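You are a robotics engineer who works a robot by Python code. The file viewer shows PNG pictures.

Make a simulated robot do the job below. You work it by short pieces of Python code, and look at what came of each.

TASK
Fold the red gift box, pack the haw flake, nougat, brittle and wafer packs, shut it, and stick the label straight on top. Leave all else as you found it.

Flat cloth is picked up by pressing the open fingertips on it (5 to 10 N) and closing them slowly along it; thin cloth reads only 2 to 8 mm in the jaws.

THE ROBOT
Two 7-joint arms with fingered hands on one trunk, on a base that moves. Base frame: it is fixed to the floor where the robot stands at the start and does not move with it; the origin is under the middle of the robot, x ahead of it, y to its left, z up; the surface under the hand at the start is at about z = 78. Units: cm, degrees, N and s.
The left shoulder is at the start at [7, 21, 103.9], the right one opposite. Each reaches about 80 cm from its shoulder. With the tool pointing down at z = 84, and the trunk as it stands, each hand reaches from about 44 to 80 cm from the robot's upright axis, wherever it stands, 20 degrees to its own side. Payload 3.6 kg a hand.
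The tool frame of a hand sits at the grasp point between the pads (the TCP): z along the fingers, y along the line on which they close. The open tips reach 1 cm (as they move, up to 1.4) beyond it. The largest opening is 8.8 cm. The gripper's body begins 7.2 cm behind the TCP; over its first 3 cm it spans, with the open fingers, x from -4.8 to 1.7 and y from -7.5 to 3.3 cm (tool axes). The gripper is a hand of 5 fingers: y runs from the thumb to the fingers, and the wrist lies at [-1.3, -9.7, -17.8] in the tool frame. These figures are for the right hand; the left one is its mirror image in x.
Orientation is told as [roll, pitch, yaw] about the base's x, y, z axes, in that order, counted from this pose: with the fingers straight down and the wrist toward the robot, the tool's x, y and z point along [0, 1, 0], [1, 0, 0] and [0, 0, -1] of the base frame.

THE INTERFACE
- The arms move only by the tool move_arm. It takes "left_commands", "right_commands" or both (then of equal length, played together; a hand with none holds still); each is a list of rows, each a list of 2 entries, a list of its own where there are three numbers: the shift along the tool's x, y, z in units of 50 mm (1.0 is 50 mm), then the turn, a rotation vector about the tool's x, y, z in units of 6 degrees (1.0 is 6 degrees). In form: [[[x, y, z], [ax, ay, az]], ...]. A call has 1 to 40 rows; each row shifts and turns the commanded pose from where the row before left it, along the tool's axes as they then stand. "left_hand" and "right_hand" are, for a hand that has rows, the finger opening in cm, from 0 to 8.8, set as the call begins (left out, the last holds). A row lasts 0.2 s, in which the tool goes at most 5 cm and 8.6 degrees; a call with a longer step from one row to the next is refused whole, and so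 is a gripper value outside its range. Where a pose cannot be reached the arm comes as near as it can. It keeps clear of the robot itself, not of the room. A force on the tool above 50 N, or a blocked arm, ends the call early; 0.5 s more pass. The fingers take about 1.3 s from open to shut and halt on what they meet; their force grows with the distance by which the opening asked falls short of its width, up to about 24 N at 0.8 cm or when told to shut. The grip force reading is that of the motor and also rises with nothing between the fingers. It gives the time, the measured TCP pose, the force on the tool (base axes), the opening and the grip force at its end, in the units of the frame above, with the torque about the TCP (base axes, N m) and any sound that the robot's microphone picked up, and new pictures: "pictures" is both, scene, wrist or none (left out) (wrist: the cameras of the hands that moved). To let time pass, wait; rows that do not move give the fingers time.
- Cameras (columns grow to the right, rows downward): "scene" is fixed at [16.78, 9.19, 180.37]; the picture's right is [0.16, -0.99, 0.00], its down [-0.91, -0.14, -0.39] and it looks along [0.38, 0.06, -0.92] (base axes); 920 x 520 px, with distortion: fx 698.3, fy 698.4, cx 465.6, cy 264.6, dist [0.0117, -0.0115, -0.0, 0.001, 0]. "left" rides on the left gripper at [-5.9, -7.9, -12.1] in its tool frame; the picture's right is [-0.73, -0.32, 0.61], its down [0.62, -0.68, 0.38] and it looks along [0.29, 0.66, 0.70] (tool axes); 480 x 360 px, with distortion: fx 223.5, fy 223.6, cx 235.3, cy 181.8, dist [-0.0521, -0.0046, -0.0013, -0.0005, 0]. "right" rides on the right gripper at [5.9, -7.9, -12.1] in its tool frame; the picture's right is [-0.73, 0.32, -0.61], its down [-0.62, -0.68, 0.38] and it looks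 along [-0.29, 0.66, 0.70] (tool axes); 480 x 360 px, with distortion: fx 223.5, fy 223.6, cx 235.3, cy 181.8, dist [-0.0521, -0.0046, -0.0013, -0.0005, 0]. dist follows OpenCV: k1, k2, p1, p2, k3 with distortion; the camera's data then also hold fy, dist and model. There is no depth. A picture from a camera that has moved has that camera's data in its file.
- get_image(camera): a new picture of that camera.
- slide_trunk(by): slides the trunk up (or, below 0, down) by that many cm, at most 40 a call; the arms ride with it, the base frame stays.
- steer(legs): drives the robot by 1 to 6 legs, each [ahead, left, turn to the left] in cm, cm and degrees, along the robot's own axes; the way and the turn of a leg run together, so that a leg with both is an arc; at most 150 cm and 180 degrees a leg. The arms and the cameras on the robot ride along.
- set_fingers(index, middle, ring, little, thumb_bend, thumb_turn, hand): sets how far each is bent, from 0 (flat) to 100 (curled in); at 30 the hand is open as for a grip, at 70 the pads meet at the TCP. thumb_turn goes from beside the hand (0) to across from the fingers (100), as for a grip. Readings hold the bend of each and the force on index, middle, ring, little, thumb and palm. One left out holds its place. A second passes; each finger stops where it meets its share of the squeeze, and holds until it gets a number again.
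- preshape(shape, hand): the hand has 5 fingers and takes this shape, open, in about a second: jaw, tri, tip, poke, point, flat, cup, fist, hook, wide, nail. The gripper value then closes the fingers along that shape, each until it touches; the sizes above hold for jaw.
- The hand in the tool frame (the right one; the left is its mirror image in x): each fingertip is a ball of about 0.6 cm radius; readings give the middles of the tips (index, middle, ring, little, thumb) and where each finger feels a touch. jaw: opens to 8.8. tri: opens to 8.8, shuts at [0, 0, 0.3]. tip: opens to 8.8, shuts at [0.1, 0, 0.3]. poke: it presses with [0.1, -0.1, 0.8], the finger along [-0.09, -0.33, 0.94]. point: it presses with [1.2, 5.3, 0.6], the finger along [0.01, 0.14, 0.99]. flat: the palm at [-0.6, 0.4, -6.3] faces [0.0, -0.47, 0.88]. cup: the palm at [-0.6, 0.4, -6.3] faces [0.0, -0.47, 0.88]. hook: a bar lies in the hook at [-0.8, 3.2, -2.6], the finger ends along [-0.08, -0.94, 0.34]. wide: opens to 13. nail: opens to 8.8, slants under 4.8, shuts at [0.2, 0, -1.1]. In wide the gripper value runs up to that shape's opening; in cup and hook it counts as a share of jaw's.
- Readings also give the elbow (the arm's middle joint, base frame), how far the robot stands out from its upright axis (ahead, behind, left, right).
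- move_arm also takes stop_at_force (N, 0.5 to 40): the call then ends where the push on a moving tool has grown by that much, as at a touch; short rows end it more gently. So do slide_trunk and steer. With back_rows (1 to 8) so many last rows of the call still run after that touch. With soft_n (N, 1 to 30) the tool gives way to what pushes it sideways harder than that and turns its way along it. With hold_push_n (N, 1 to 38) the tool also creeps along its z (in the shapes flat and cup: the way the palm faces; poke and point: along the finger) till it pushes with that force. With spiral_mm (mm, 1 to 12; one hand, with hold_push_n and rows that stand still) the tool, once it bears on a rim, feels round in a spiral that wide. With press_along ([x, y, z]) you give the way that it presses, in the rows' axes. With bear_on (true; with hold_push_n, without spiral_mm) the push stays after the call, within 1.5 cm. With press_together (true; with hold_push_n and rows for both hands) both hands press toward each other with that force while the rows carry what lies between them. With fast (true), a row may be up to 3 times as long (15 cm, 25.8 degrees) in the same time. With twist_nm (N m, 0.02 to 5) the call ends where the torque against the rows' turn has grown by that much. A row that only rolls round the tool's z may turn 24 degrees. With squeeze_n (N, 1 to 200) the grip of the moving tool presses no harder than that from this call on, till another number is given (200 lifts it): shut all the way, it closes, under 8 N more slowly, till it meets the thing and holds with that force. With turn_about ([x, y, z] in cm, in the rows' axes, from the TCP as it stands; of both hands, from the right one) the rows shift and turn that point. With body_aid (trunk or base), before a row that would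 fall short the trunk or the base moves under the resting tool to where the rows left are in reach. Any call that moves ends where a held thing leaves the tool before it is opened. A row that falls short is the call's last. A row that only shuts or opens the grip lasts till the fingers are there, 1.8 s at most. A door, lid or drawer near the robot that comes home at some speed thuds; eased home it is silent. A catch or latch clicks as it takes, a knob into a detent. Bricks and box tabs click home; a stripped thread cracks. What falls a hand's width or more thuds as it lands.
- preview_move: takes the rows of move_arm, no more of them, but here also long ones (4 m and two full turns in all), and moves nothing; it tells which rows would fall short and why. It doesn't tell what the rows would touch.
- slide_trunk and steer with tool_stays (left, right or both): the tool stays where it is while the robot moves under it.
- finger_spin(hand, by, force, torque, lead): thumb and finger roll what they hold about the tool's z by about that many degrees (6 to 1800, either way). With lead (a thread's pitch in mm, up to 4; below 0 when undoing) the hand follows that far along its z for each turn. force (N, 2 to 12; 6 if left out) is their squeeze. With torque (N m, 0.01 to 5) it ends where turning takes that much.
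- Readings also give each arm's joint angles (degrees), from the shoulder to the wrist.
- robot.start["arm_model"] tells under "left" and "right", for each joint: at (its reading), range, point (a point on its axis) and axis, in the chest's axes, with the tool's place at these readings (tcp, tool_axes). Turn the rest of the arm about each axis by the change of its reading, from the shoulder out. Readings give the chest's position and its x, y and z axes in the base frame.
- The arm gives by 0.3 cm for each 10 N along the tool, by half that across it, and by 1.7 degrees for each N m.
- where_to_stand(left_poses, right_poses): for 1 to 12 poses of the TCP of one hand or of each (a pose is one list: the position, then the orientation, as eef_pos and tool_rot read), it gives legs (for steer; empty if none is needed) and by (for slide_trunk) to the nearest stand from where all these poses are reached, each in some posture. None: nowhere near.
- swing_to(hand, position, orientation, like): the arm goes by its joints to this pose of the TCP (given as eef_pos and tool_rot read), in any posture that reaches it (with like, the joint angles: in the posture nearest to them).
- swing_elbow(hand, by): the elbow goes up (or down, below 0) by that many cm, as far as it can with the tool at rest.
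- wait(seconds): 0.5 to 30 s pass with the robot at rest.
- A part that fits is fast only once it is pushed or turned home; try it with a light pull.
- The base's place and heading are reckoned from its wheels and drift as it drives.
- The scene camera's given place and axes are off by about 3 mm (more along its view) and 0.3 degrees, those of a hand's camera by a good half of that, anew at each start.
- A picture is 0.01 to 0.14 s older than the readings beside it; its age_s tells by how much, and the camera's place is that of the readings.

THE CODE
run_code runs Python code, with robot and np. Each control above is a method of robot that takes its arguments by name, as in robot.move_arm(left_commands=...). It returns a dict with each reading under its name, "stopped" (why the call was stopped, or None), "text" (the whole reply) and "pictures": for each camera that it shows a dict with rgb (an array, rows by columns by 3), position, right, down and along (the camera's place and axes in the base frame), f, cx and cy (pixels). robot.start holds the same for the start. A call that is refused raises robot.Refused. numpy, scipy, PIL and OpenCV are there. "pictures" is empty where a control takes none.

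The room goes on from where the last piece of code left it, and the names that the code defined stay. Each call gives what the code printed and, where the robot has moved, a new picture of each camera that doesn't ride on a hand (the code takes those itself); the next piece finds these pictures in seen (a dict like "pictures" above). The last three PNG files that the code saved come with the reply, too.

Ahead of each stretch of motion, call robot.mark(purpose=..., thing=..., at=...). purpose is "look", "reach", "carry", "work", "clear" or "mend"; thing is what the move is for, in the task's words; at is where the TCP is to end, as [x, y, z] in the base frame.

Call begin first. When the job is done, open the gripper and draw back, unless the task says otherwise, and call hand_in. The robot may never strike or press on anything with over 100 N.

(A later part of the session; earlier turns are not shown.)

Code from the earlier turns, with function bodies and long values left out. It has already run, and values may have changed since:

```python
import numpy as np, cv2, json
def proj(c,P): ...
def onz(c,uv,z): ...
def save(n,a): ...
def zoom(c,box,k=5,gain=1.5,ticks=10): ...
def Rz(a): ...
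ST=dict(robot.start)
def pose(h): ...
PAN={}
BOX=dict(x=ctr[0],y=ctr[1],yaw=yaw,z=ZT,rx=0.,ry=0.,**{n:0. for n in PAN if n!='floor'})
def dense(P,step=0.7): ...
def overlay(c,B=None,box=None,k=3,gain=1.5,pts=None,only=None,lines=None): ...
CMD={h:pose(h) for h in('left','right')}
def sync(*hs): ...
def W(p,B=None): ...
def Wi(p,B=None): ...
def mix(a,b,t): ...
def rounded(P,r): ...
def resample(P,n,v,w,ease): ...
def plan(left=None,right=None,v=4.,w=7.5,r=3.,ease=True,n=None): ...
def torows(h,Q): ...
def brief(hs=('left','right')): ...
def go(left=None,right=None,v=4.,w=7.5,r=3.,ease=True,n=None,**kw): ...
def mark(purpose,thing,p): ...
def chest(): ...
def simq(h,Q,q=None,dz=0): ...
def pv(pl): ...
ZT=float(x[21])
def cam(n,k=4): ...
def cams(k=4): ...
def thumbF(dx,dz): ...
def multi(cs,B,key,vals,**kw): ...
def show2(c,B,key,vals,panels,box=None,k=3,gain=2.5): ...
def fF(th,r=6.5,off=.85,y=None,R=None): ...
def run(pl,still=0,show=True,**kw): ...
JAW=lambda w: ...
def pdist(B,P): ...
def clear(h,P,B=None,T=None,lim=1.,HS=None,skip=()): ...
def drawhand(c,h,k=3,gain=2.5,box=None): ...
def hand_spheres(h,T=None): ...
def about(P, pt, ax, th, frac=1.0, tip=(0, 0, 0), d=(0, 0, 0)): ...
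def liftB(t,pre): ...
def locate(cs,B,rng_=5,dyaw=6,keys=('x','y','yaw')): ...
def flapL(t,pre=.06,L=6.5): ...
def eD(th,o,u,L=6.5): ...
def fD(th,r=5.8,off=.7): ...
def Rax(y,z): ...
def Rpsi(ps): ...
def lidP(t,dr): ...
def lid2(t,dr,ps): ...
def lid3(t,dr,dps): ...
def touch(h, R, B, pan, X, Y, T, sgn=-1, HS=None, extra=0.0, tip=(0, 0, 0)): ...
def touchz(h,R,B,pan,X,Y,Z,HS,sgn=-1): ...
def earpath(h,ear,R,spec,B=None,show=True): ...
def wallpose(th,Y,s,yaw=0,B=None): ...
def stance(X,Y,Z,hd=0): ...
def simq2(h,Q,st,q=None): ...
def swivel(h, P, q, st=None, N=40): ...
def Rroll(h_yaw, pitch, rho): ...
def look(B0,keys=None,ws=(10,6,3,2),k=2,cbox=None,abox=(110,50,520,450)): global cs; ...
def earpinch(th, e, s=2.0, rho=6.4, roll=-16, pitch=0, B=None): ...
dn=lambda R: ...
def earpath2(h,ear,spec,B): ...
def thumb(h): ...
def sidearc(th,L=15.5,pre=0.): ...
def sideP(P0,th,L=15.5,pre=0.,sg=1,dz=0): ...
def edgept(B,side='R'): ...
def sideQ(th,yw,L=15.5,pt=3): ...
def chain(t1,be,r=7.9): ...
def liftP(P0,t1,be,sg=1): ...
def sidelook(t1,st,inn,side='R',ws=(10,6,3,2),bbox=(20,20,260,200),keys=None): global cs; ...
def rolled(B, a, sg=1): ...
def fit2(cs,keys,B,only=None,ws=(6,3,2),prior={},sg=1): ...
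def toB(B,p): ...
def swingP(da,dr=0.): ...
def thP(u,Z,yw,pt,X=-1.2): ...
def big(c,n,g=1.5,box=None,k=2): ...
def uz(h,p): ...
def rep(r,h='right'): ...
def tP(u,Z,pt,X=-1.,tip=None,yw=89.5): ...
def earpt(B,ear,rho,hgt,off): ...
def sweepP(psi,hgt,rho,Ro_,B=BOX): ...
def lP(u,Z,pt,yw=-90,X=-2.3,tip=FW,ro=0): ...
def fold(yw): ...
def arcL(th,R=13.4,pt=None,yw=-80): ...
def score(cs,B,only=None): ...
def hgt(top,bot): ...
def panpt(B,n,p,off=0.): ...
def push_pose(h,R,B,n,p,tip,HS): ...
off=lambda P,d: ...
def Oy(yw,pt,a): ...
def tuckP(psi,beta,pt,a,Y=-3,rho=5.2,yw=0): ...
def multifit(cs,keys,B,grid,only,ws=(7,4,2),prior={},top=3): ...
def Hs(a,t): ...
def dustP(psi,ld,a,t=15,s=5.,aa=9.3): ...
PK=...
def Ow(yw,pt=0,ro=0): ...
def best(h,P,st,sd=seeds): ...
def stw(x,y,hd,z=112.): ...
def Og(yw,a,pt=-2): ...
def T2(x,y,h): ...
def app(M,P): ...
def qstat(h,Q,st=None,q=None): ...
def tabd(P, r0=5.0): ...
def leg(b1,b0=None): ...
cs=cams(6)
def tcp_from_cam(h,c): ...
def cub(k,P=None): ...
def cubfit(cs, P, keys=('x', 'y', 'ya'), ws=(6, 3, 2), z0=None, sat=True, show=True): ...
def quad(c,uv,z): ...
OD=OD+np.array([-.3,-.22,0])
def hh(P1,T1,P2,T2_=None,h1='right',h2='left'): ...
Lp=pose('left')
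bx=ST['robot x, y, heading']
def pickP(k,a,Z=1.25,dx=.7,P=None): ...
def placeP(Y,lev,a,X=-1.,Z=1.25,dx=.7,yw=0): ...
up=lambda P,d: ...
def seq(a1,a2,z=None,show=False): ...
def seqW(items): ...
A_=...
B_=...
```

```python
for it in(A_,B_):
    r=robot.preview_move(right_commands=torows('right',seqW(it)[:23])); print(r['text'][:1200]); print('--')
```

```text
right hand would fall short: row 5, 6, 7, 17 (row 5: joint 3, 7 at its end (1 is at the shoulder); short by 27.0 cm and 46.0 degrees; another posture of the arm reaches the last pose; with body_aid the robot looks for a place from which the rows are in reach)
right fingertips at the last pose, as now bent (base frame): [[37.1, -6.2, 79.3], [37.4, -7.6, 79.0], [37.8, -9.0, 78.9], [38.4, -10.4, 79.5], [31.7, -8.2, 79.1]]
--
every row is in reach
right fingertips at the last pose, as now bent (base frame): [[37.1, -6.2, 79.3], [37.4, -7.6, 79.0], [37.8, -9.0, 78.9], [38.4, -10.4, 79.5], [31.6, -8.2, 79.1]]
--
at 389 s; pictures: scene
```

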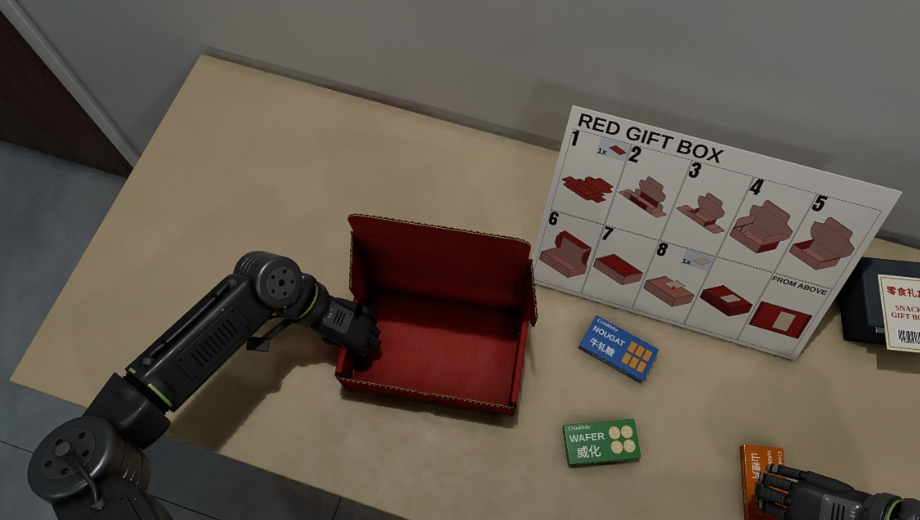

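```python
EA=np.array([[57.7,5.1,ZT],[51.2,-36.0,ZT]]); 
ct=onz(cs[0],np.array([(573,106.),(902,191.)]),ZT+24); print(ct.round(1),np.linalg.norm(ct[0]-ct[1]).round(1))
def easel_d(Q):
    u=(EA[1]-EA[0]); L=np.linalg.norm(u); u=u/L; back=np.array([-u[1],u[0],0]); back*=np.sign(back[0]); v=back*np.sin(np.radians(15))+np.array([0,0,1.])*np.cos(np.radians(15))
    d=Q-EA[0]; a=np.clip(d@u,0,L); b=np.clip(d@v,0,28); return np.linalg.norm(d-a[:,None]*u-b[:,None]*v,axis=1)
def packpts(k,G):
    c=cub(k); P=np.vstack([dense(p) for p in c]); return (P-G[0])@G[1]
def chk(h,Q,T,held=None,B=None,other=None,lim=1.5,q=None,skip=('floor',),every=1,st=None):
    o=simq(h,Q,q) if st is None else simq2(h,Q,st,q); oh='left' if h=='right' else 'right'; Bq=B or BOX
    for i,(P,(q,e,m,J)) in enumerate(zip(Q,o)):
        N,C,Rr=hand_spheres(h,T); C=C@P[1].T+P[0]
        fa=np.array([J[5]+(J[3]-J[5])*t for t in np.linspace(.1,1,10)]); C=np.vstack([C,fa]); Rr=np.r_[Rr,[4.2]*10]; N=np.r_[N,['forearm']*10]
        if held is not None: C=np.vstack([C,held@P[1].T+P[0]]); Rr=np.r_[Rr,np.zeros(len(held))]; N=np.r_[N,['pack']*len(held)]
        res=[]; D=dict(pdist(Bq[i] if isinstance(Bq,list) else Bq,C)); D['easel']=easel_d(C)
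        if other is not None:
            Po=other[i] if isinstance(other,list) else other
            N2,C2,R2=hand_spheres(oh); C2=C2@Po[1].T+Po[0]; D['otherhand']=(np.linalg.norm(C[:,None]-C2[None],axis=2)-R2).min(1)
        for n,d in D.items():
            if n in skip: continue
            d=d-Rr; j=d.argmin()
            if d[j]<lim: res.append((round(float(d[j]),1),str(N[j]),n))
        if i%every==0 or i==len(Q)-1: print(i,Wi(P[0]).round(1),np.round(q).astype(int).tolist(),round(m),'' if e<.1 else 'ERR %.1f'%e,sorted(res)[:3])
    return o[-1][0]
G=pickP('haw flake',-10,1.05,.4); Pp=(W((-1.2,2.9,1.25)),Og(BOX['yaw']+90,-10))
p1=plan(right=[up(G,3.5),G],v=2.,r=2)
q=chk('right',p1['right'],JAW(7.6))
save_=CMD['right']; CMD['right']=G
c1=[up(G,7),(W((-9.5,-22,11.5)),mix(G,Pp,.4)[1]),(W((-7,-5,11.5)),Pp[1]),(W((-1.8,2.4,10)),Pp[1]),up(Pp,.6)]
p2=plan(right=c1,v=4.5,r=4); CMD['right']=save_
q=chk('right',p2['right'],JAW(5.4),packpts('haw flake',G),other=Lp,q=q)
```

```text
[[ 74.4   3.  102.2]
 [ 67.8 -39.3 102.2]] 42.9
0 [-14.5 -47.8   8.2] [19, 97, -40, 115, -50, 49, 81] 29  []
1 [-13.7 -48.    6.9] [18, 91, -37, 111, -54, 54, 83] 27  []
2 [-13.  -48.1   5.6] [23, 86, -41, 106, -58, 60, 84] 21  []
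3 [-12.5 -48.2   4.2] [33, 83, -51, 103, -59, 62, 83] 19  []
4 [-12.4 -48.2   2.6] [39, 82, -60, 101, -58, 61, 81] 20  []
5 [-12.4 -48.2   1.6] [43, 81, -65, 100, -58, 59, 79] 22  [(0.6, 'thumb', 'table')]
6 [-12.4 -48.2   1. ] [45, 81, -68, 100, -57, 58, 78] 23  [(0.0, 'thumb', 'table')]
0 [-12.4 -48.2   3.2] [50, 83, -71, 102, -57, 60, 80] 21  []
1 [-12.3 -47.4   7.2] [58, 85, -73, 106, -56, 63, 86] 18  []
2 [-11.9 -43.6   8.7] [62, 83, -75, 111, -60, 60, 95] 21  []
3 [-11.4 -39.4   9.2] [66, 79, -77, 116, -65, 57, 104] 24  []
4 [-11.  -35.2   9.8] [69, 75, -80, 119, -70, 55, 114] 25  []
5 [-10.5 -31.1  10.3] [74, 69, -84, 121, -75, 52, 123] 23  []
6 [-10.  -26.9  10.9] [79, 63, -89, 122, -79, 49, 133] 22  []
7 [ -9.6 -22.7  11.3] [87, 55, -97, 122, -83, 45, 142] 22  []
8 [ -9.  -18.5  11.5] [96, 46, -107, 120, -84, 37, 150] 22  []
9 [ -8.4 -14.4  11.5] [114, 30, -128, 117, -74, 19, 153] 19  []
10 [ -7.8 -10.2  11.5] [120, 16, -135, 113, -56, 9, 147] 12  []
11 [-6.9 -6.  11.4] [121, 7, -135, 108, -44, 7, 141] 12  []
12 [-5.1 -2.3 10.9] [117, 2, -133, 99, -42, 10, 141] 14  []
13 [-2.7  1.   9.8] [110, -2, -129, 88, -46, 15, 143] 18  []
14 [-1.5  2.6  6.3] [102, -4, -127, 80, -53, 17, 144] 19  []
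15 [-1.3  2.8  3.3] [96, -5, -126, 76, -58, 18, 145] 18  []
16 [-1.2  2.9  1.8] [93, -5, -125, 74, -61, 18, 146] 18  [(0.8, 'pack', 'table')]
at 389 s; pictures: none, as the robot has not moved
```

```python
def pickP(k,a,Z=1.25,dx=.7,P=None,pt=-1):
    P=P or PK[k]; R=Og(P['ya'],a,pt); u=Rz(P['ya'])@[0,1,0]
    return (np.array([*P['c'],ZT+Z])+u*dx,R)
G=pickP('haw flake',-10,1.2,.4)
mark('reach','haw flake pack',G[0])
r=go(right=[up(G,3.5),G],v=1.9,r=2,right_hand=7.4,squeeze_n=8)
c=cam('right',2); save('b.png',overlay(c,None,(60,60,420,360),3,lines=cub('haw flake')))
```

```text
t 391.0 stopped: None ["right joints allow a turn about the tool's z of: [50.0, -30.0]", 'stops so far: 1, the hardest at 52 N']
right box [-12.46 -48.24   1.3 ] rpy [-9.9 -0.8 94.2] err [-0.06  0.01  0.1 ] 0.2 F [0.4, -1.0, 0.1] w 7.57 ff [0.0, 0.0, 0.1, 0.0, 0.0, 0.1] q [21, 78, -40, 101, -64, 63, 83]
at 391 s; pictures: scene, b.png
```

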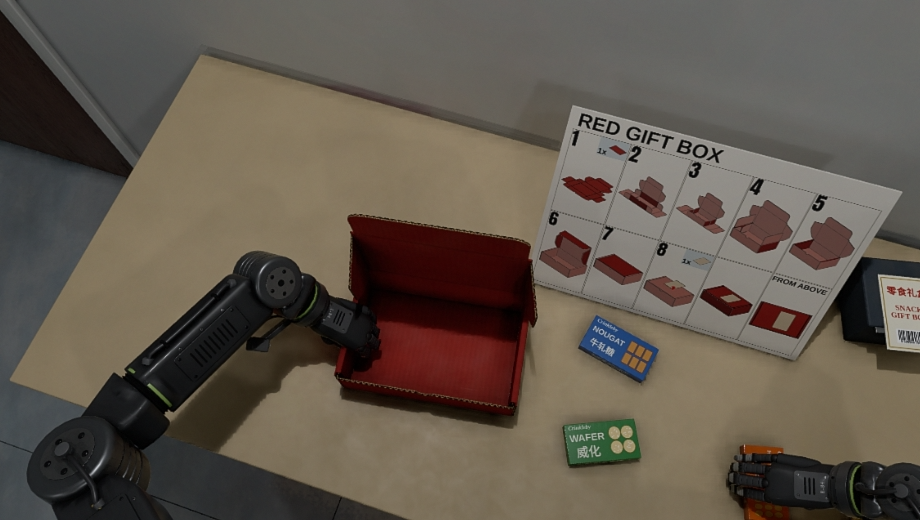

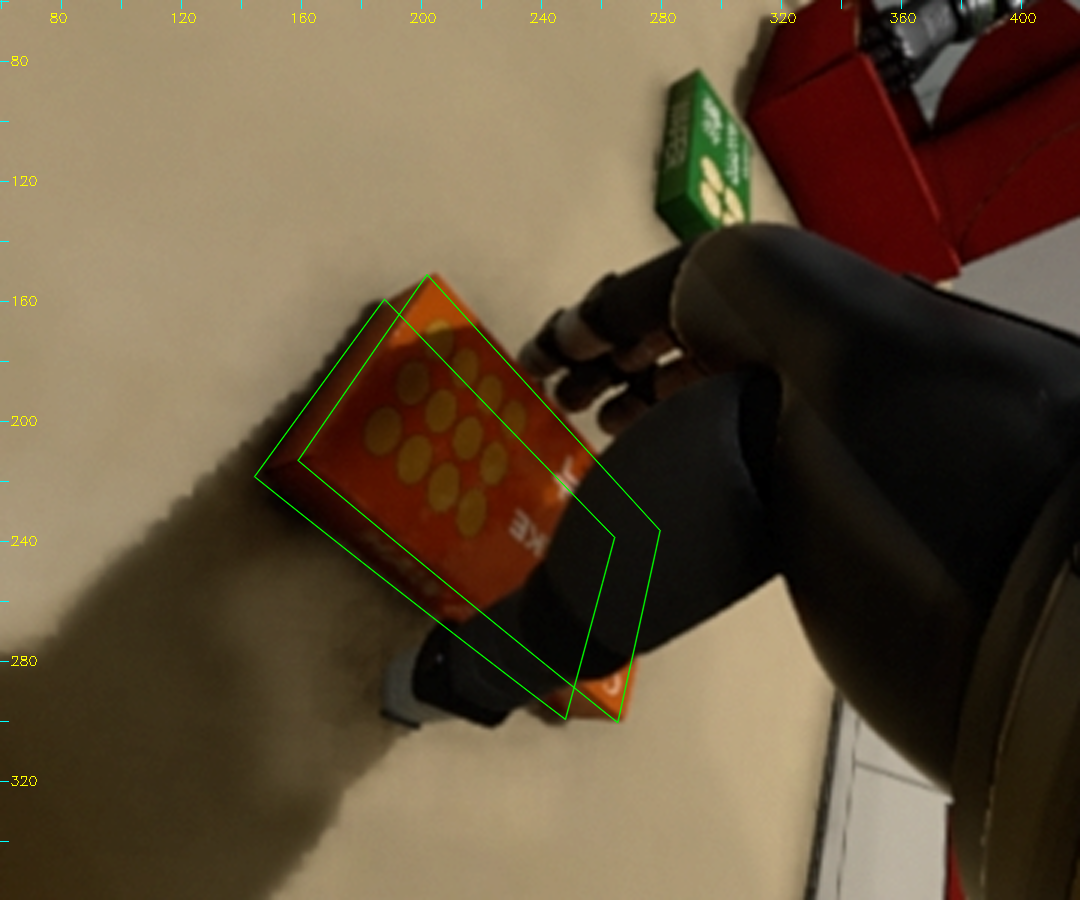

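```python
r=run({'right':[CMD['right']]},right_hand=0,squeeze_n=9)
print(ST['right_fingertips'],ST['right_touch'],ST['right_gripper_force'])
pv(plan(right=[up(G,7),(W((-9.5,-22,11.5)),mix(G,Pp,.4)[1]),(W((-7,-5,11.5)),Pp[1]),(W((-1.8,2.4,10)),Pp[1]),up(Pp,.6)],v=4.5,r=4))
```

```text
t 392.7 stopped: None ["right joints allow a turn about the tool's z of: [50.0, -30.0]", 'stops so far: 1, the hardest at 52 N']
right box [-12.48 -48.25   1.32] rpy [-10.   -0.8  94.2] err [-0.08 -0.    0.12] 0.2 F [-0.5, 0.1, 0.1] w 5.08 ff [4.7, 1.9, 1.3, 0.0, 8.0, 0.1] q [21, 78, -40, 101, -64, 63, 83]
[[0.44, 2.97, 0.29], [-0.9, 3.07, 0.32], [-2.27, 3.09, 0.0], [-3.53, 2.67, -0.99], [-0.07, -3.26, 0.3]] [[0.53, 2.69, 0.29], [-0.93, 2.75, 0.31], [-2.19, 2.66, -0.05], None, [0.03, -2.81, 0.28]] 9.5
17 rows; ['every row is in reach']
at 393 s; pictures: scene
```

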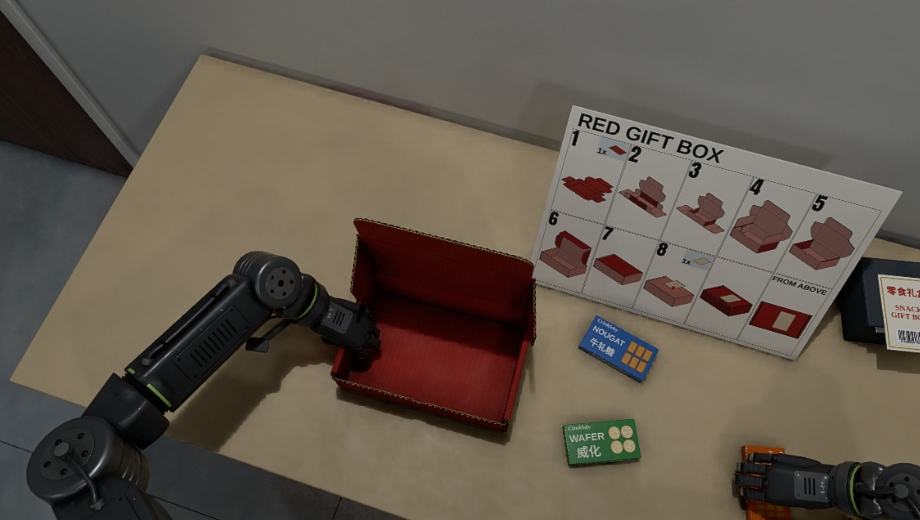

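```python
def refit(ks=('x','y','yaw','lid','back','dustR','dustL','front'),grid=None,use=(0,1,2),show=True,pr=None,k=3,only=None,top=1):
    global cs
    cs=cams(k); pr={'x':2,'y':2,'yaw':5,'dustR':4,'lid':4,'dustL':3,'front':2,**(pr or {})}
    b=multifit([cs[i] for i in use],list(ks),BOX,grid or {'yaw':[BOX['yaw']-4,BOX['yaw'],BOX['yaw']+4]},only,prior=pr,top=top)
    if show:
        u=proj(cs[0],W((0,0,10),b))[0].astype(int); x0,y0=max(0,u[0]-150),max(0,min(u[1]-150,220)); save('a.png',overlay(cs[0],b,(x0,y0,x0+300,y0+300),4))
        save('b.png',np.hstack([overlay(cs[1],b,None,2),overlay(cs[2],b,None,2)]))
    return b
Bn=refit(grid={'yaw':[-8,-5],'x':[43,43.8]},top=2); brief()
```

```text
241 {'x': 43.41, 'y': 16.99, 'yaw': -6.06, 'lid': 6.24, 'back': 89.39, 'dustR': 75.72, 'dustL': 95.96, 'front': 90.04}
241 {'x': 43.41, 'y': 17.0, 'yaw': -6.06, 'lid': 6.29, 'back': 89.36, 'dustR': 75.64, 'dustL': 96.02, 'front': 90.02}
left box [-2.06 12.73  0.89] rpy [ -0.3   0.3 -98.9] err [-0.49 -0.08 -0.18] 0.7 F [-1.1, 0.9, 2.9] w 1.06 ff [12.1, 4.2, 1.5, 0.0, 17.0, 1.8] q [52, 59, -65, 86, 109, -72, -80]
right box [-12.48 -48.25   1.32] rpy [-10.   -0.8  94.2] err [-0.08 -0.    0.12] 0.2 F [-0.5, 0.1, 0.1] w 5.08 ff [4.7, 1.9, 1.3, 0.0, 8.0, 0.1] q [21, 78, -40, 101, -64, 63, 83]
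at 393 s; pictures: a.png, b.png
```

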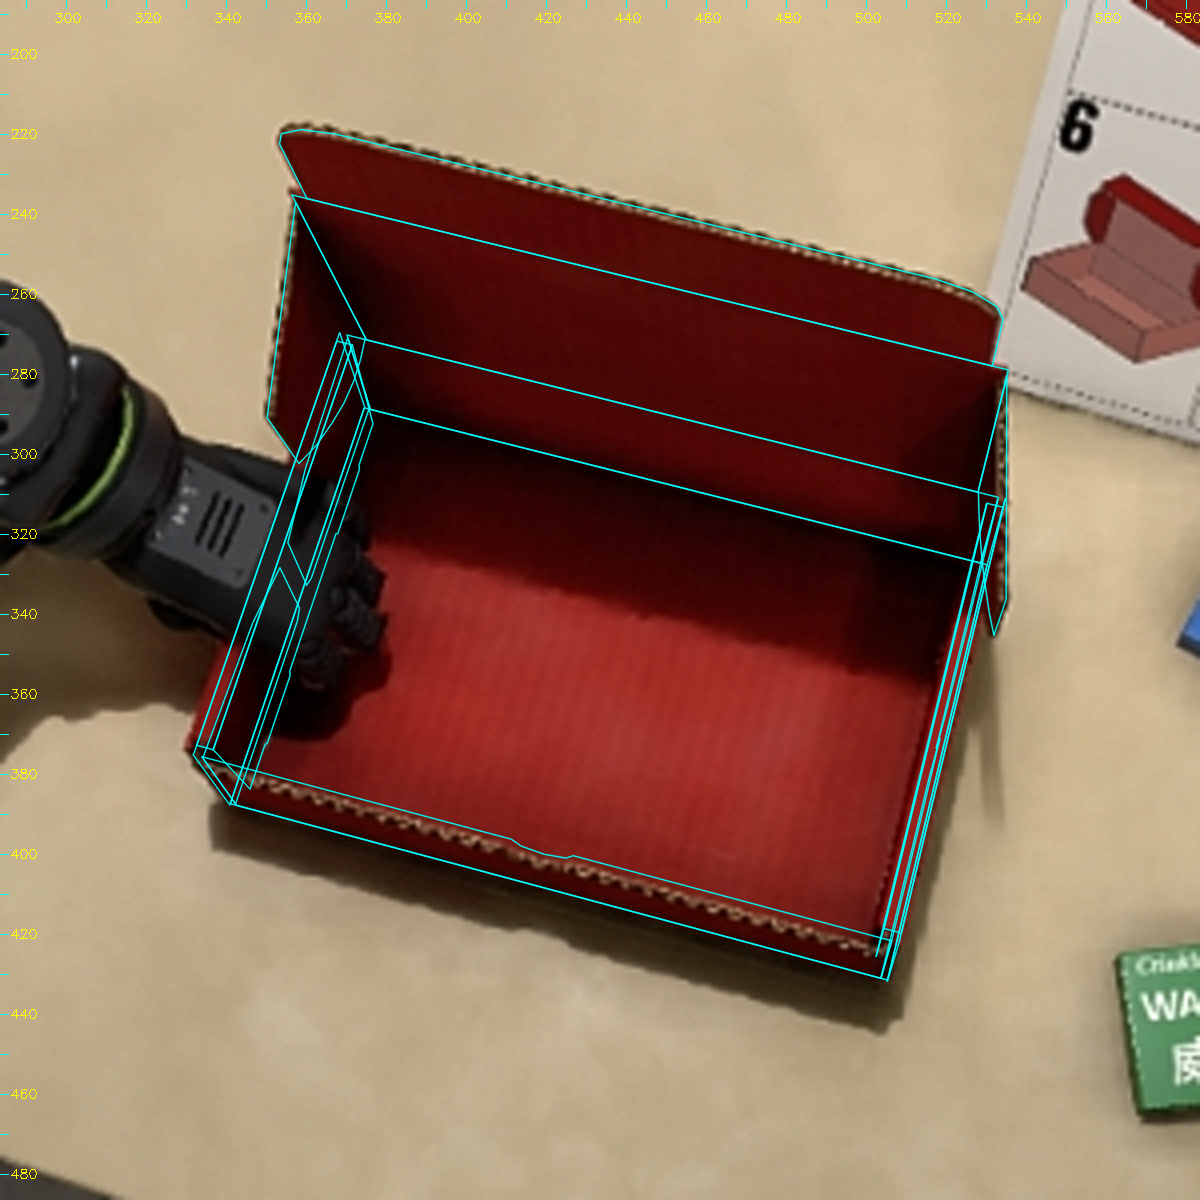

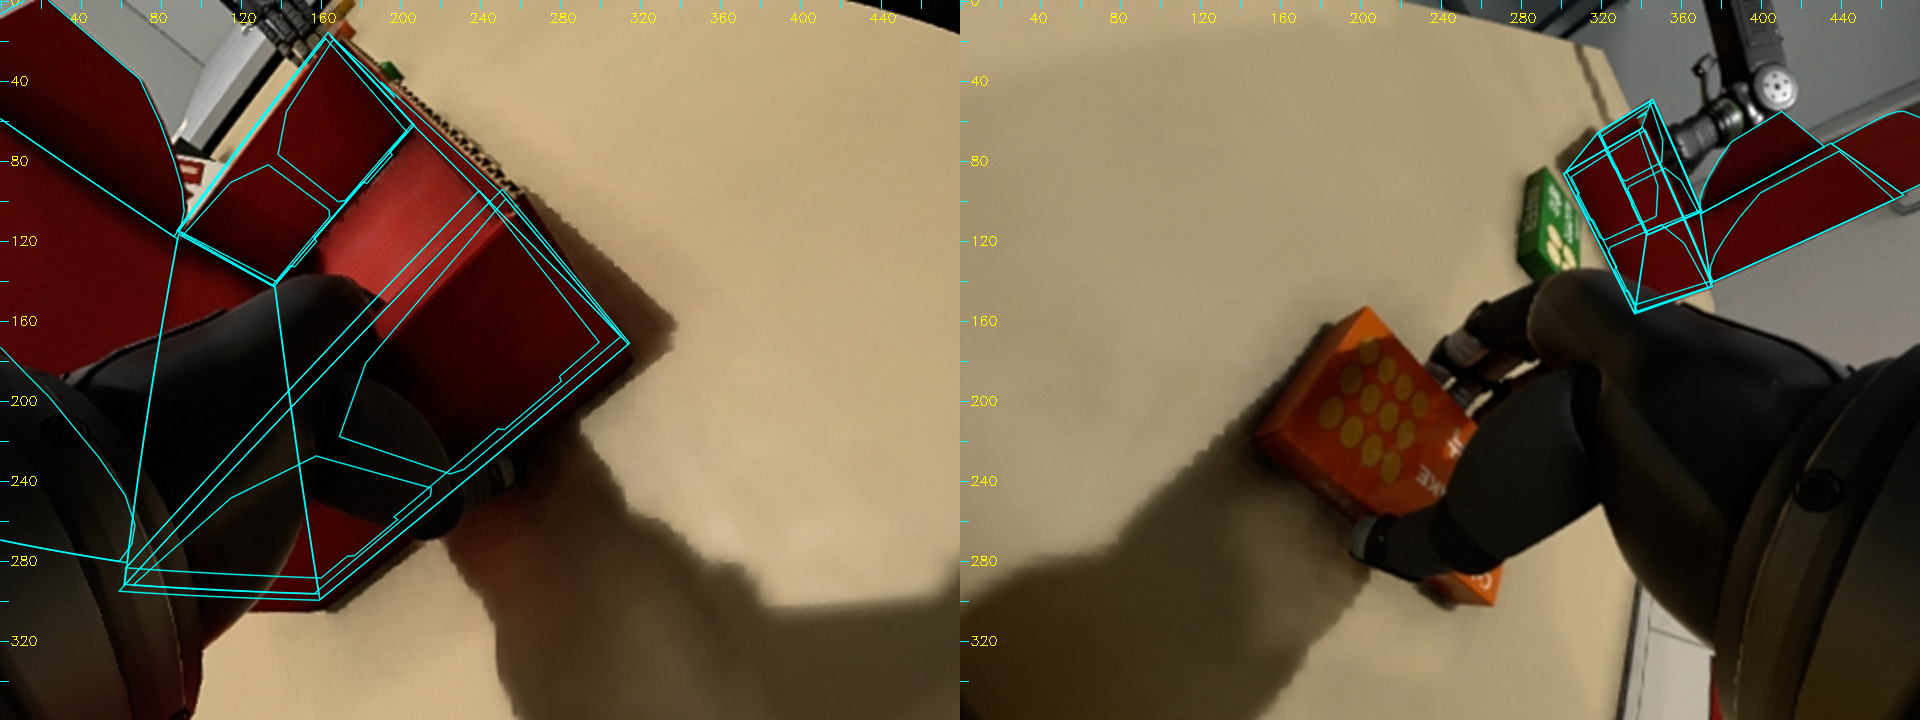

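```python
BOX.update(x=43.41,y=17.0,yaw=-6.06,lid=6.3,back=89.4,dustR=75.7,dustL=96,front=88); Lp=pose('left')
Pp=(W((-1.2,2.9,1.35)),Og(BOX['yaw']+90,-10,-1))
c1=[up(G,7),(W((-8,-23,11.5)),mix(G,Pp,.4)[1]),(W((-7,-5,11.5)),Pp[1]),(W((-1.8,2.4,10)),Pp[1]),up(Pp,.7)]
p2=plan(right=c1,v=4.2,r=4); held=packpts('haw flake',G)
q=chk('right',p2['right'],JAW(5.4),held,other=Lp,lim=2.2,every=2)
mark('carry','haw flake pack',Pp[0])
r=run(p2)
Bn=refit(grid={'yaw':[BOX['yaw']]})
save('a.png',zoom(cs[0],(300,200,600,500),4,1.6))
```

```text
0 [ -6.3 -49.    3.2] [34, 82, -53, 102, -61, 62, 83] 19  [(2.0, 'pack', 'table')]
2 [ -6.6 -44.9   8.7] [53, 84, -65, 112, -62, 62, 96] 19  []
4 [ -7.1 -37.    9.7] [63, 77, -74, 121, -72, 56, 115] 23  []
6 [ -7.6 -29.1  10.7] [75, 67, -85, 126, -82, 51, 135] 18  []
8 [ -7.9 -21.2  11.5] [57, 49, -63, 127, -100, 64, 154] 17  []
10 [ -7.5 -13.2  11.5] [53, 31, -59, 121, -114, 74, 164] 7  []
12 [-6.5 -5.3 11.3] [53, 15, -61, 111, -123, 78, 168] 3  []
14 [-2.6  1.3  9.7] [54, 2, -60, 91, -127, 74, 161] 7  [(1.5, 'pack', 'front')]
16 [-1.3  2.8  3.4] [47, -3, -58, 81, -133, 69, 152] 12  [(1.7, 'middle', 'otherhand'), (2.0, 'forearm', 'dustR')]
17 [-1.2  2.9  2. ] [45, -3, -58, 79, -134, 68, 150] 13  [(0.8, 'pack', 'table'), (1.4, 'middle', 'otherhand'), (1.9, 'forearm', 'dustR')]
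t 397.7 stopped: None ["right joints allow a turn about the tool's z of: [20.0, -60.0]", 'stops so far: 1, the hardest at 52 N']
right box [-1.09  2.82  1.81] rpy [-9.9 -0.9 90. ] err [ 0.1  -0.09 -0.24] 0.1 F [0.4, 0.1, -0.3] w 5.08 ff [4.6, 2.3, 0.7, 0.0, 7.8, 0.0] q [54, 2, -71, 80, -124, 60, 158]
99 {'x': 43.6, 'y': 17.27, 'yaw': -7.49, 'lid': 6.64, 'back': 89.4, 'dustR': 73.64, 'dustL': 97.01, 'front': 88.06}
at 398 s; pictures: scene, b.png, a.png
```

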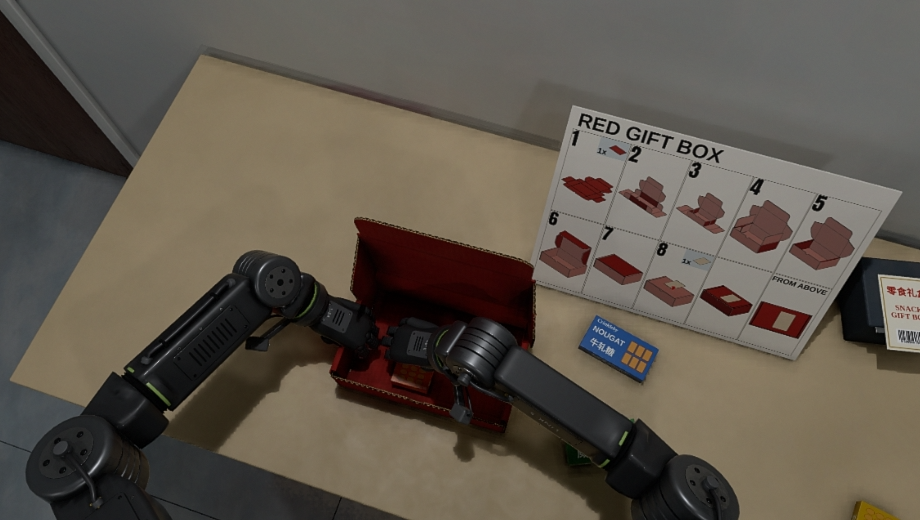

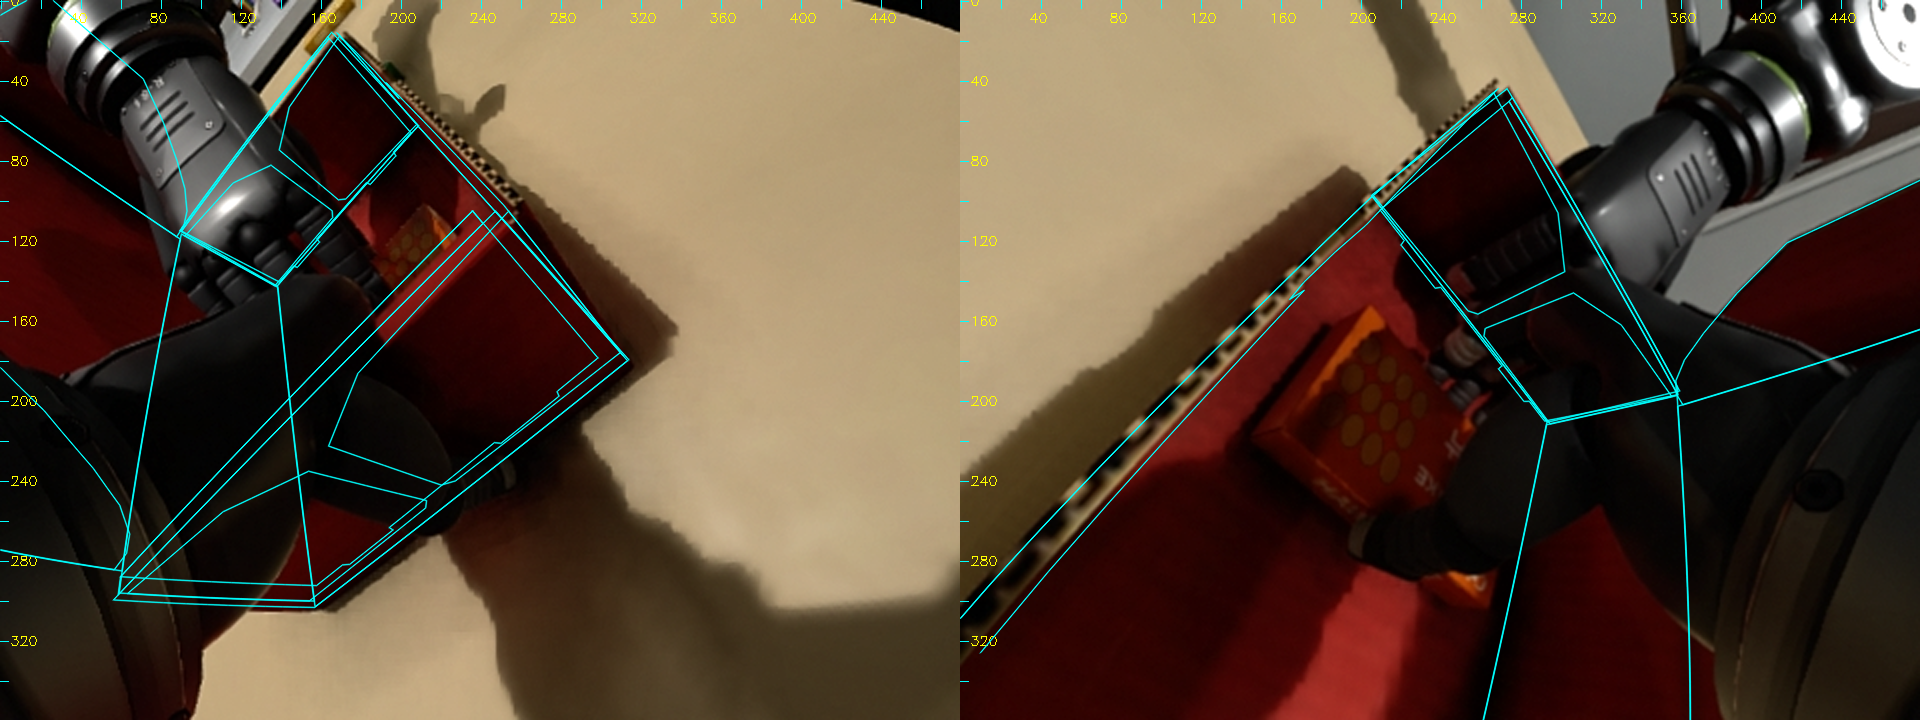

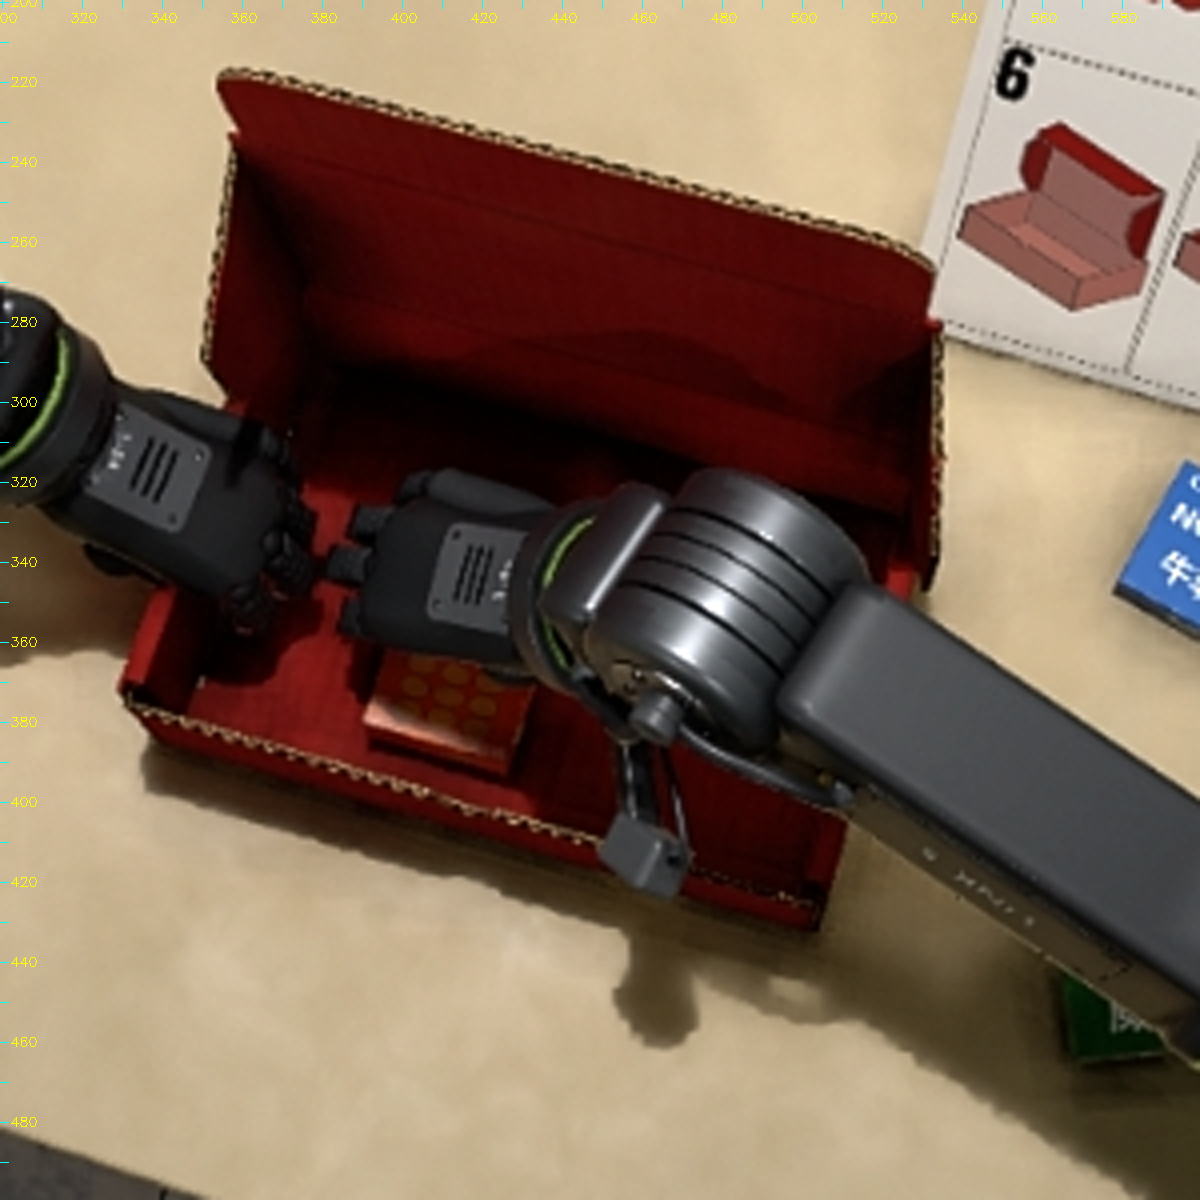

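```python
BOX.update(x=43.45,y=17.1,yaw=-6.8)
r=go(right=[up(CMD['right'],-1.1)],n=3,ease=False,stop_at_force=2.5)
mark('clear','haw flake pack',pose('right')[0])
r=run({'right':[CMD['right']]},right_hand=6.2)
P0=CMD['right']
G=pickP('nougat',12,1.3,1.5)
w=[(W((-1.5,2.5,6)),P0[1]),(W((-4.5,0,10.5)),P0[1]),(W((-8,-9,12)),mix(P0,G,.3)[1]),(W((-3,-22,11)),mix(P0,G,.75)[1]),up(G,5),G]
p3=plan(right=w,v=4.2,w=8,r=4)
q=chk('right',p3['right'],JAW(7),None,other=pose('left'),lim=2.5); pv(p3)
```

```text
t 398.9 stopped: stopped in row 3 (right hand): the force on the tool changed by as much as was asked; the commanded pose now lies on the row's line, as far along as the tool got ["right joints allow a turn about the tool's z of: [20.0, -60.0]", 'stops so far: 1, the hardest at 52 N', "stopped in row 3 (right hand): the force on the tool changed by as much as was asked; the commanded pose now lies on the row's line, as far along as the tool got"]
right box [-1.34  2.68  1.59] rpy [-9.9 -0.8 90.7] err [-0.08 -0.09  0.64] 0.2 F [-0.4, 0.7, -0.6] w 5.08 ff [4.8, 2.5, 0.9, 0.0, 8.1, 0.0] q [54, 2, -71, 80, -125, 59, 158]
t 400.4 stopped: None ["right joints allow a turn about the tool's z of: [20.0, -60.0]", 'stops so far: 1, the hardest at 52 N']
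right box [-1.33  2.67  1.59] rpy [-9.9 -0.9 90.7] err [ 0.01 -0.01  0.  ] 0.1 F [-0.4, 0.2, -0.3] w 6.35 ff [0.1, 0.1, 0.0, 0.0, 0.0, 0.0] q [54, 2, -71, 80, -125, 59, 158]
0 [-1.4  2.6  3.6] [47, -2, -58, 82, -133, 70, 152] 11  [(1.7, 'middle', 'otherhand'), (1.8, 'forearm', 'dustR')]
1 [-2.4  1.8  7.2] [51, 0, -59, 88, -130, 73, 158] 8  []
2 [-4.3 -0.3  9.9] [51, 4, -59, 98, -130, 77, 166] 4  []
3 [-5.5 -2.7 10.9] [46, 7, -55, 107, -135, 81, 172] 0 ERR 1.1 []
4 [-6.4 -4.8 11.3] [39, 7, -50, 115, -142, 81, 172] 0 ERR 5.2 []
5 [-7.  -6.9 11.6] [32, 6, -44, 121, -150, 81, 172] 0 ERR 8.9 []
6 [-7.3 -9.  11.8] [25, 3, -39, 127, -157, 81, 172] 0 ERR 11.8 []
7 [ -7.1 -11.   11.8] [18, 0, -34, 131, -164, 81, 172] 0 ERR 13.7 [(1.7, 'forearm', 'table')]
8 [ -6.4 -13.   11.7] [14, -2, -30, 133, -164, 81, 172] 0 ERR 14.4 [(1.0, 'forearm', 'table'), (1.7, 'little', 'dustR')]
9 [ -5.7 -15.1  11.5] [11, -4, -25, 135, -164, 81, 172] 0 ERR 15.2 [(0.6, 'forearm', 'table'), (1.9, 'ring', 'dustR')]
10 [ -4.9 -17.1  11.4] [8, -6, -21, 137, -164, 81, 172] 0 ERR 16.3 [(0.3, 'forearm', 'table')]
11 [ -4.1 -19.1  11.2] [6, -9, -16, 138, -164, 81, 172] 0 ERR 17.5 [(0.3, 'forearm', 'table')]
12 [ -2.8 -20.9  10.8] [5, -12, -12, 138, -164, 81, 172] 0 ERR 18.6 [(0.6, 'forearm', 'table')]
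13 [ -0.9 -22.2  10.1] [5, -16, -8, 135, -164, 81, 172] 0 ERR 19.5 [(1.1, 'forearm', 'table')]
14 [  2.1 -23.1   9. ] [8, -19, -4, 130, -164, 81, 172] 0 ERR 20.5 [(1.9, 'forearm', 'table')]
15 [  5.4 -23.7   7.6] [11, -22, 1, 123, -164, 81, 172] 0 ERR 22.0 []
16 [  8.4 -24.3   5.4] [14, -23, 5, 116, -164, 81, 172] 0 ERR 22.7 []
17 [  8.8 -24.4   2.7] [13, -23, 7, 112, -164, 76, 172] 0 ERR 21.2 [(1.7, 'middle', 'table'), (2.1, 'index', 'easel')]
18 [  8.8 -24.4   1.3] [12, -23, 8, 110, -164, 73, 172] 0 ERR 20.3 [(0.3, 'middle', 'table'), (1.8, 'index', 'easel')]
19 rows; ['right hand would fall short: row 4, 5, 6, 7, 8, 9, 10, 11, 12, 13, 16, 17 (row 4: joint 6, 7 at its end (1 is at the shoulder); short by 0.3 cm and 1.0 degrees; another posture of the arm reaches the last pose; with body_aid the robot looks for a place from which the rows are in reach)']
at 400 s; pictures: scene
```

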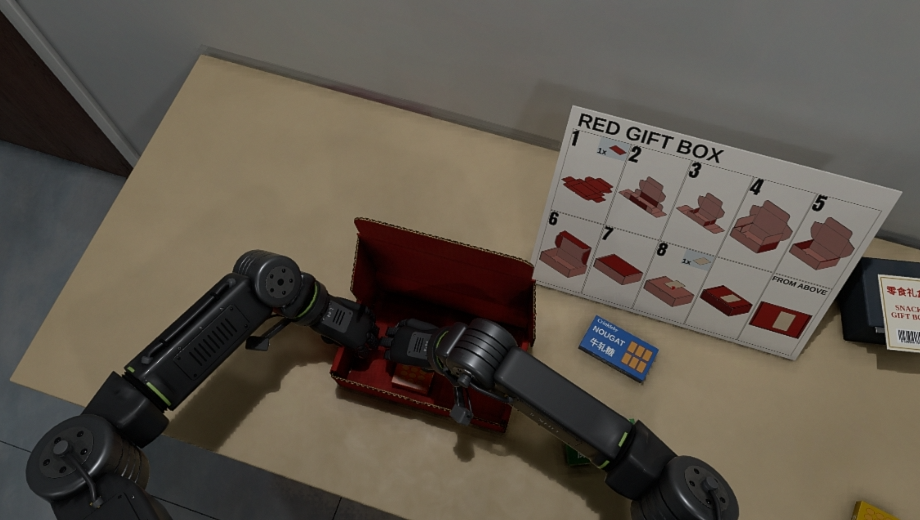

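```python
def pvs(pl):
    r=robot.preview_move(**{h+'_commands':torows(h,Q) for h,Q in pl.items()}); return [l for l in r['text'].split('\n') if 'fingertips' not in l][0]
yb=BOX['yaw']; res=[]
for y2,pt2,a2 in[(80,-10,-10),(72,-14,-10),(72,-14,0),(80,-20,-10)]:
  for y3,pt3,a3 in[(55,-25,-5),(55,-32,0),(45,-25,5),(60,-20,10),(45,-15,10)]:
    w=[(W((-1.5,2.5,6)),P0[1]),(W((-3.5,1,10.5)),Og(yb+y2,a2,pt2)),(W((-6,-6,12.5)),Og(yb+y3,a3,pt3)),(W((-3,-21,11)),Og(yb+10,10,-12)),up(G,5),G]
    p=plan(right=w,v=4.2,w=8,r=4); s=qstat('right',p['right']); t=pvs(p)
    print((y2,pt2,a2),(y3,pt3,a3),len(p['right']),s,t[:90]); res.append((w,p))
```

```text
(80, -10, -10) (55, -25, -5) 19 {'minm': 0, 'maxe': np.float64(22.55), 'maxdq': 13, 'end': [12, -23, 8, 110, -164, 73, 172], 'elbz': 82} right hand would fall short: row 8, 9, 10, 11, 12, 13, 14, 15, 16, 17 (row 8: joint 5, 7 a
(80, -10, -10) (55, -32, 0) 19 {'minm': 0, 'maxe': np.float64(22.57), 'maxdq': 13, 'end': [12, -23, 8, 110, -164, 73, 172], 'elbz': 82} right hand would fall short: row 9, 10, 11, 12, 13, 14, 15, 16, 17 (row 9: joint 5, 7 at i
(80, -10, -10) (45, -25, 5) 19 {'minm': 0, 'maxe': np.float64(22.55), 'maxdq': 13, 'end': [12, -23, 8, 110, -164, 73, 172], 'elbz': 83} right hand would fall short: row 8, 9, 10, 11, 12, 13, 14, 15, 16, 17 (row 8: joint 5, 6, 
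(80, -10, -10) (60, -20, 10) 19 {'minm': 0, 'maxe': np.float64(22.56), 'maxdq': 13, 'end': [12, -23, 8, 110, -164, 73, 172], 'elbz': 83} right hand would fall short: row 7, 8, 9, 10, 11, 12, 14, 15, 16, 17 (row 7: joint 6, 7 at
(80, -10, -10) (45, -15, 10) 18 {'minm': 0, 'maxe': np.float64(22.58), 'maxdq': 13, 'end': [12, -23, 8, 110, -164, 73, 172], 'elbz': 83} right hand would fall short: row 6, 7, 8, 9, 10, 12, 13, 14, 15, 16 (row 6: joint 6, 7 at 
(72, -14, -10) (55, -25, -5) 18 {'minm': 0, 'maxe': np.float64(22.58), 'maxdq': 13, 'end': [12, -23, 8, 110, -164, 73, 172], 'elbz': 82} right hand would fall short: row 7, 8, 9, 10, 11, 12, 13, 14, 15, 16 (row 7: joint 5, 7 at
(72, -14, -10) (55, -32, 0) 19 {'minm': 0, 'maxe': np.float64(22.57), 'maxdq': 13, 'end': [12, -23, 8, 110, -164, 73, 172], 'elbz': 82} right hand would fall short: row 9, 10, 11, 12, 13, 14, 15, 16, 17 (row 9: joint 5, 7 at i
(72, -14, -10) (45, -25, 5) 18 {'minm': 0, 'maxe': np.float64(22.58), 'maxdq': 13, 'end': [12, -23, 8, 110, -164, 73, 172], 'elbz': 83} right hand would fall short: row 7, 8, 9, 10, 11, 12, 13, 14, 15, 16 (row 7: joint 5, 7 at
(72, -14, -10) (60, -20, 10) 19 {'minm': 0, 'maxe': np.float64(22.56), 'maxdq': 13, 'end': [12, -23, 8, 110, -164, 73, 172], 'elbz': 83} right hand would fall short: row 7, 8, 9, 10, 11, 12, 13, 14, 15, 16, 17 (row 7: joint 6, 
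(72, -14, -10) (45, -15, 10) 18 {'minm': 0, 'maxe': np.float64(22.58), 'maxdq': 13, 'end': [12, -23, 8, 110, -164, 73, 172], 'elbz': 83} right hand would fall short: row 6, 7, 8, 9, 10, 11, 12, 13, 14, 15, 16 (row 6: joint 6, 7
(72, -14, 0) (55, -25, -5) 19 {'minm': 0, 'maxe': np.float64(22.55), 'maxdq': 13, 'end': [12, -23, 8, 110, -164, 73, 172], 'elbz': 82} right hand would fall short: row 8, 9, 10, 11, 12, 13, 14, 15, 16, 17 (row 8: joint 5, 7 a
(72, -14, 0) (55, -32, 0) 19 {'minm': 0, 'maxe': np.float64(22.57), 'maxdq': 13, 'end': [12, -23, 8, 110, -164, 73, 172], 'elbz': 82} right hand would fall short: row 9, 10, 11, 12, 13, 14, 15, 16, 17 (row 9: joint 5, 7 at i
(72, -14, 0) (45, -25, 5) 18 {'minm': 0, 'maxe': np.float64(22.58), 'maxdq': 13, 'end': [12, -23, 8, 110, -164, 73, 172], 'elbz': 83} right hand would fall short: row 8, 9, 10, 11, 12, 13, 14, 15, 16 (row 8: joint 5, 6, 7 at
(72, -14, 0) (60, -20, 10) 19 {'minm': 0, 'maxe': np.float64(22.55), 'maxdq': 13, 'end': [12, -23, 8, 110, -164, 73, 172], 'elbz': 83} right hand would fall short: row 7, 8, 9, 10, 11, 12, 14, 15, 16, 17 (row 7: joint 6, 7 at
(72, -14, 0) (45, -15, 10) 18 {'minm': 0, 'maxe': np.float64(22.58), 'maxdq': 13, 'end': [12, -23, 8, 110, -164, 73, 172], 'elbz': 83} right hand would fall short: row 6, 7, 8, 9, 10, 12, 13, 14, 15, 16 (row 6: joint 6, 7 at 
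(80, -20, -10) (55, -25, -5) 19 {'minm': 0, 'maxe': np.float64(22.56), 'maxdq': 13, 'end': [12, -23, 8, 110, -164, 73, 172], 'elbz': 82} right hand would fall short: row 8, 9, 10, 11, 12, 13, 14, 15, 16, 17 (row 8: joint 5, 7 a
(80, -20, -10) (55, -32, 0) 19 {'minm': 0, 'maxe': np.float64(22.58), 'maxdq': 13, 'end': [12, -23, 8, 110, -164, 73, 172], 'elbz': 82} right hand would fall short: row 9, 10, 11, 12, 13, 14, 15, 16, 17 (row 9: joint 5, 7 at i
(80, -20, -10) (45, -25, 5) 19 {'minm': 0, 'maxe': np.float64(22.56), 'maxdq': 13, 'end': [12, -23, 8, 110, -164, 73, 172], 'elbz': 83} right hand would fall short: row 8, 9, 10, 11, 12, 13, 14, 15, 16, 17 (row 8: joint 5, 7 a
(80, -20, -10) (60, -20, 10) 19 {'minm': 0, 'maxe': np.float64(22.57), 'maxdq': 13, 'end': [12, -23, 8, 110, -164, 73, 172], 'elbz': 83} right hand would fall short: row 8, 9, 10, 11, 12, 13, 14, 15, 16, 17 (row 8: joint 6, 7 a
(80, -20, -10) (45, -15, 10) 19 {'minm': 0, 'maxe': np.float64(22.56), 'maxdq': 13, 'end': [12, -23, 8, 110, -164, 73, 172], 'elbz': 83} right hand would fall short: row 7, 8, 9, 10, 12, 13, 14, 15, 16, 17 (row 7: joint 6, 7 at
at 400 s; pictures: scene
```

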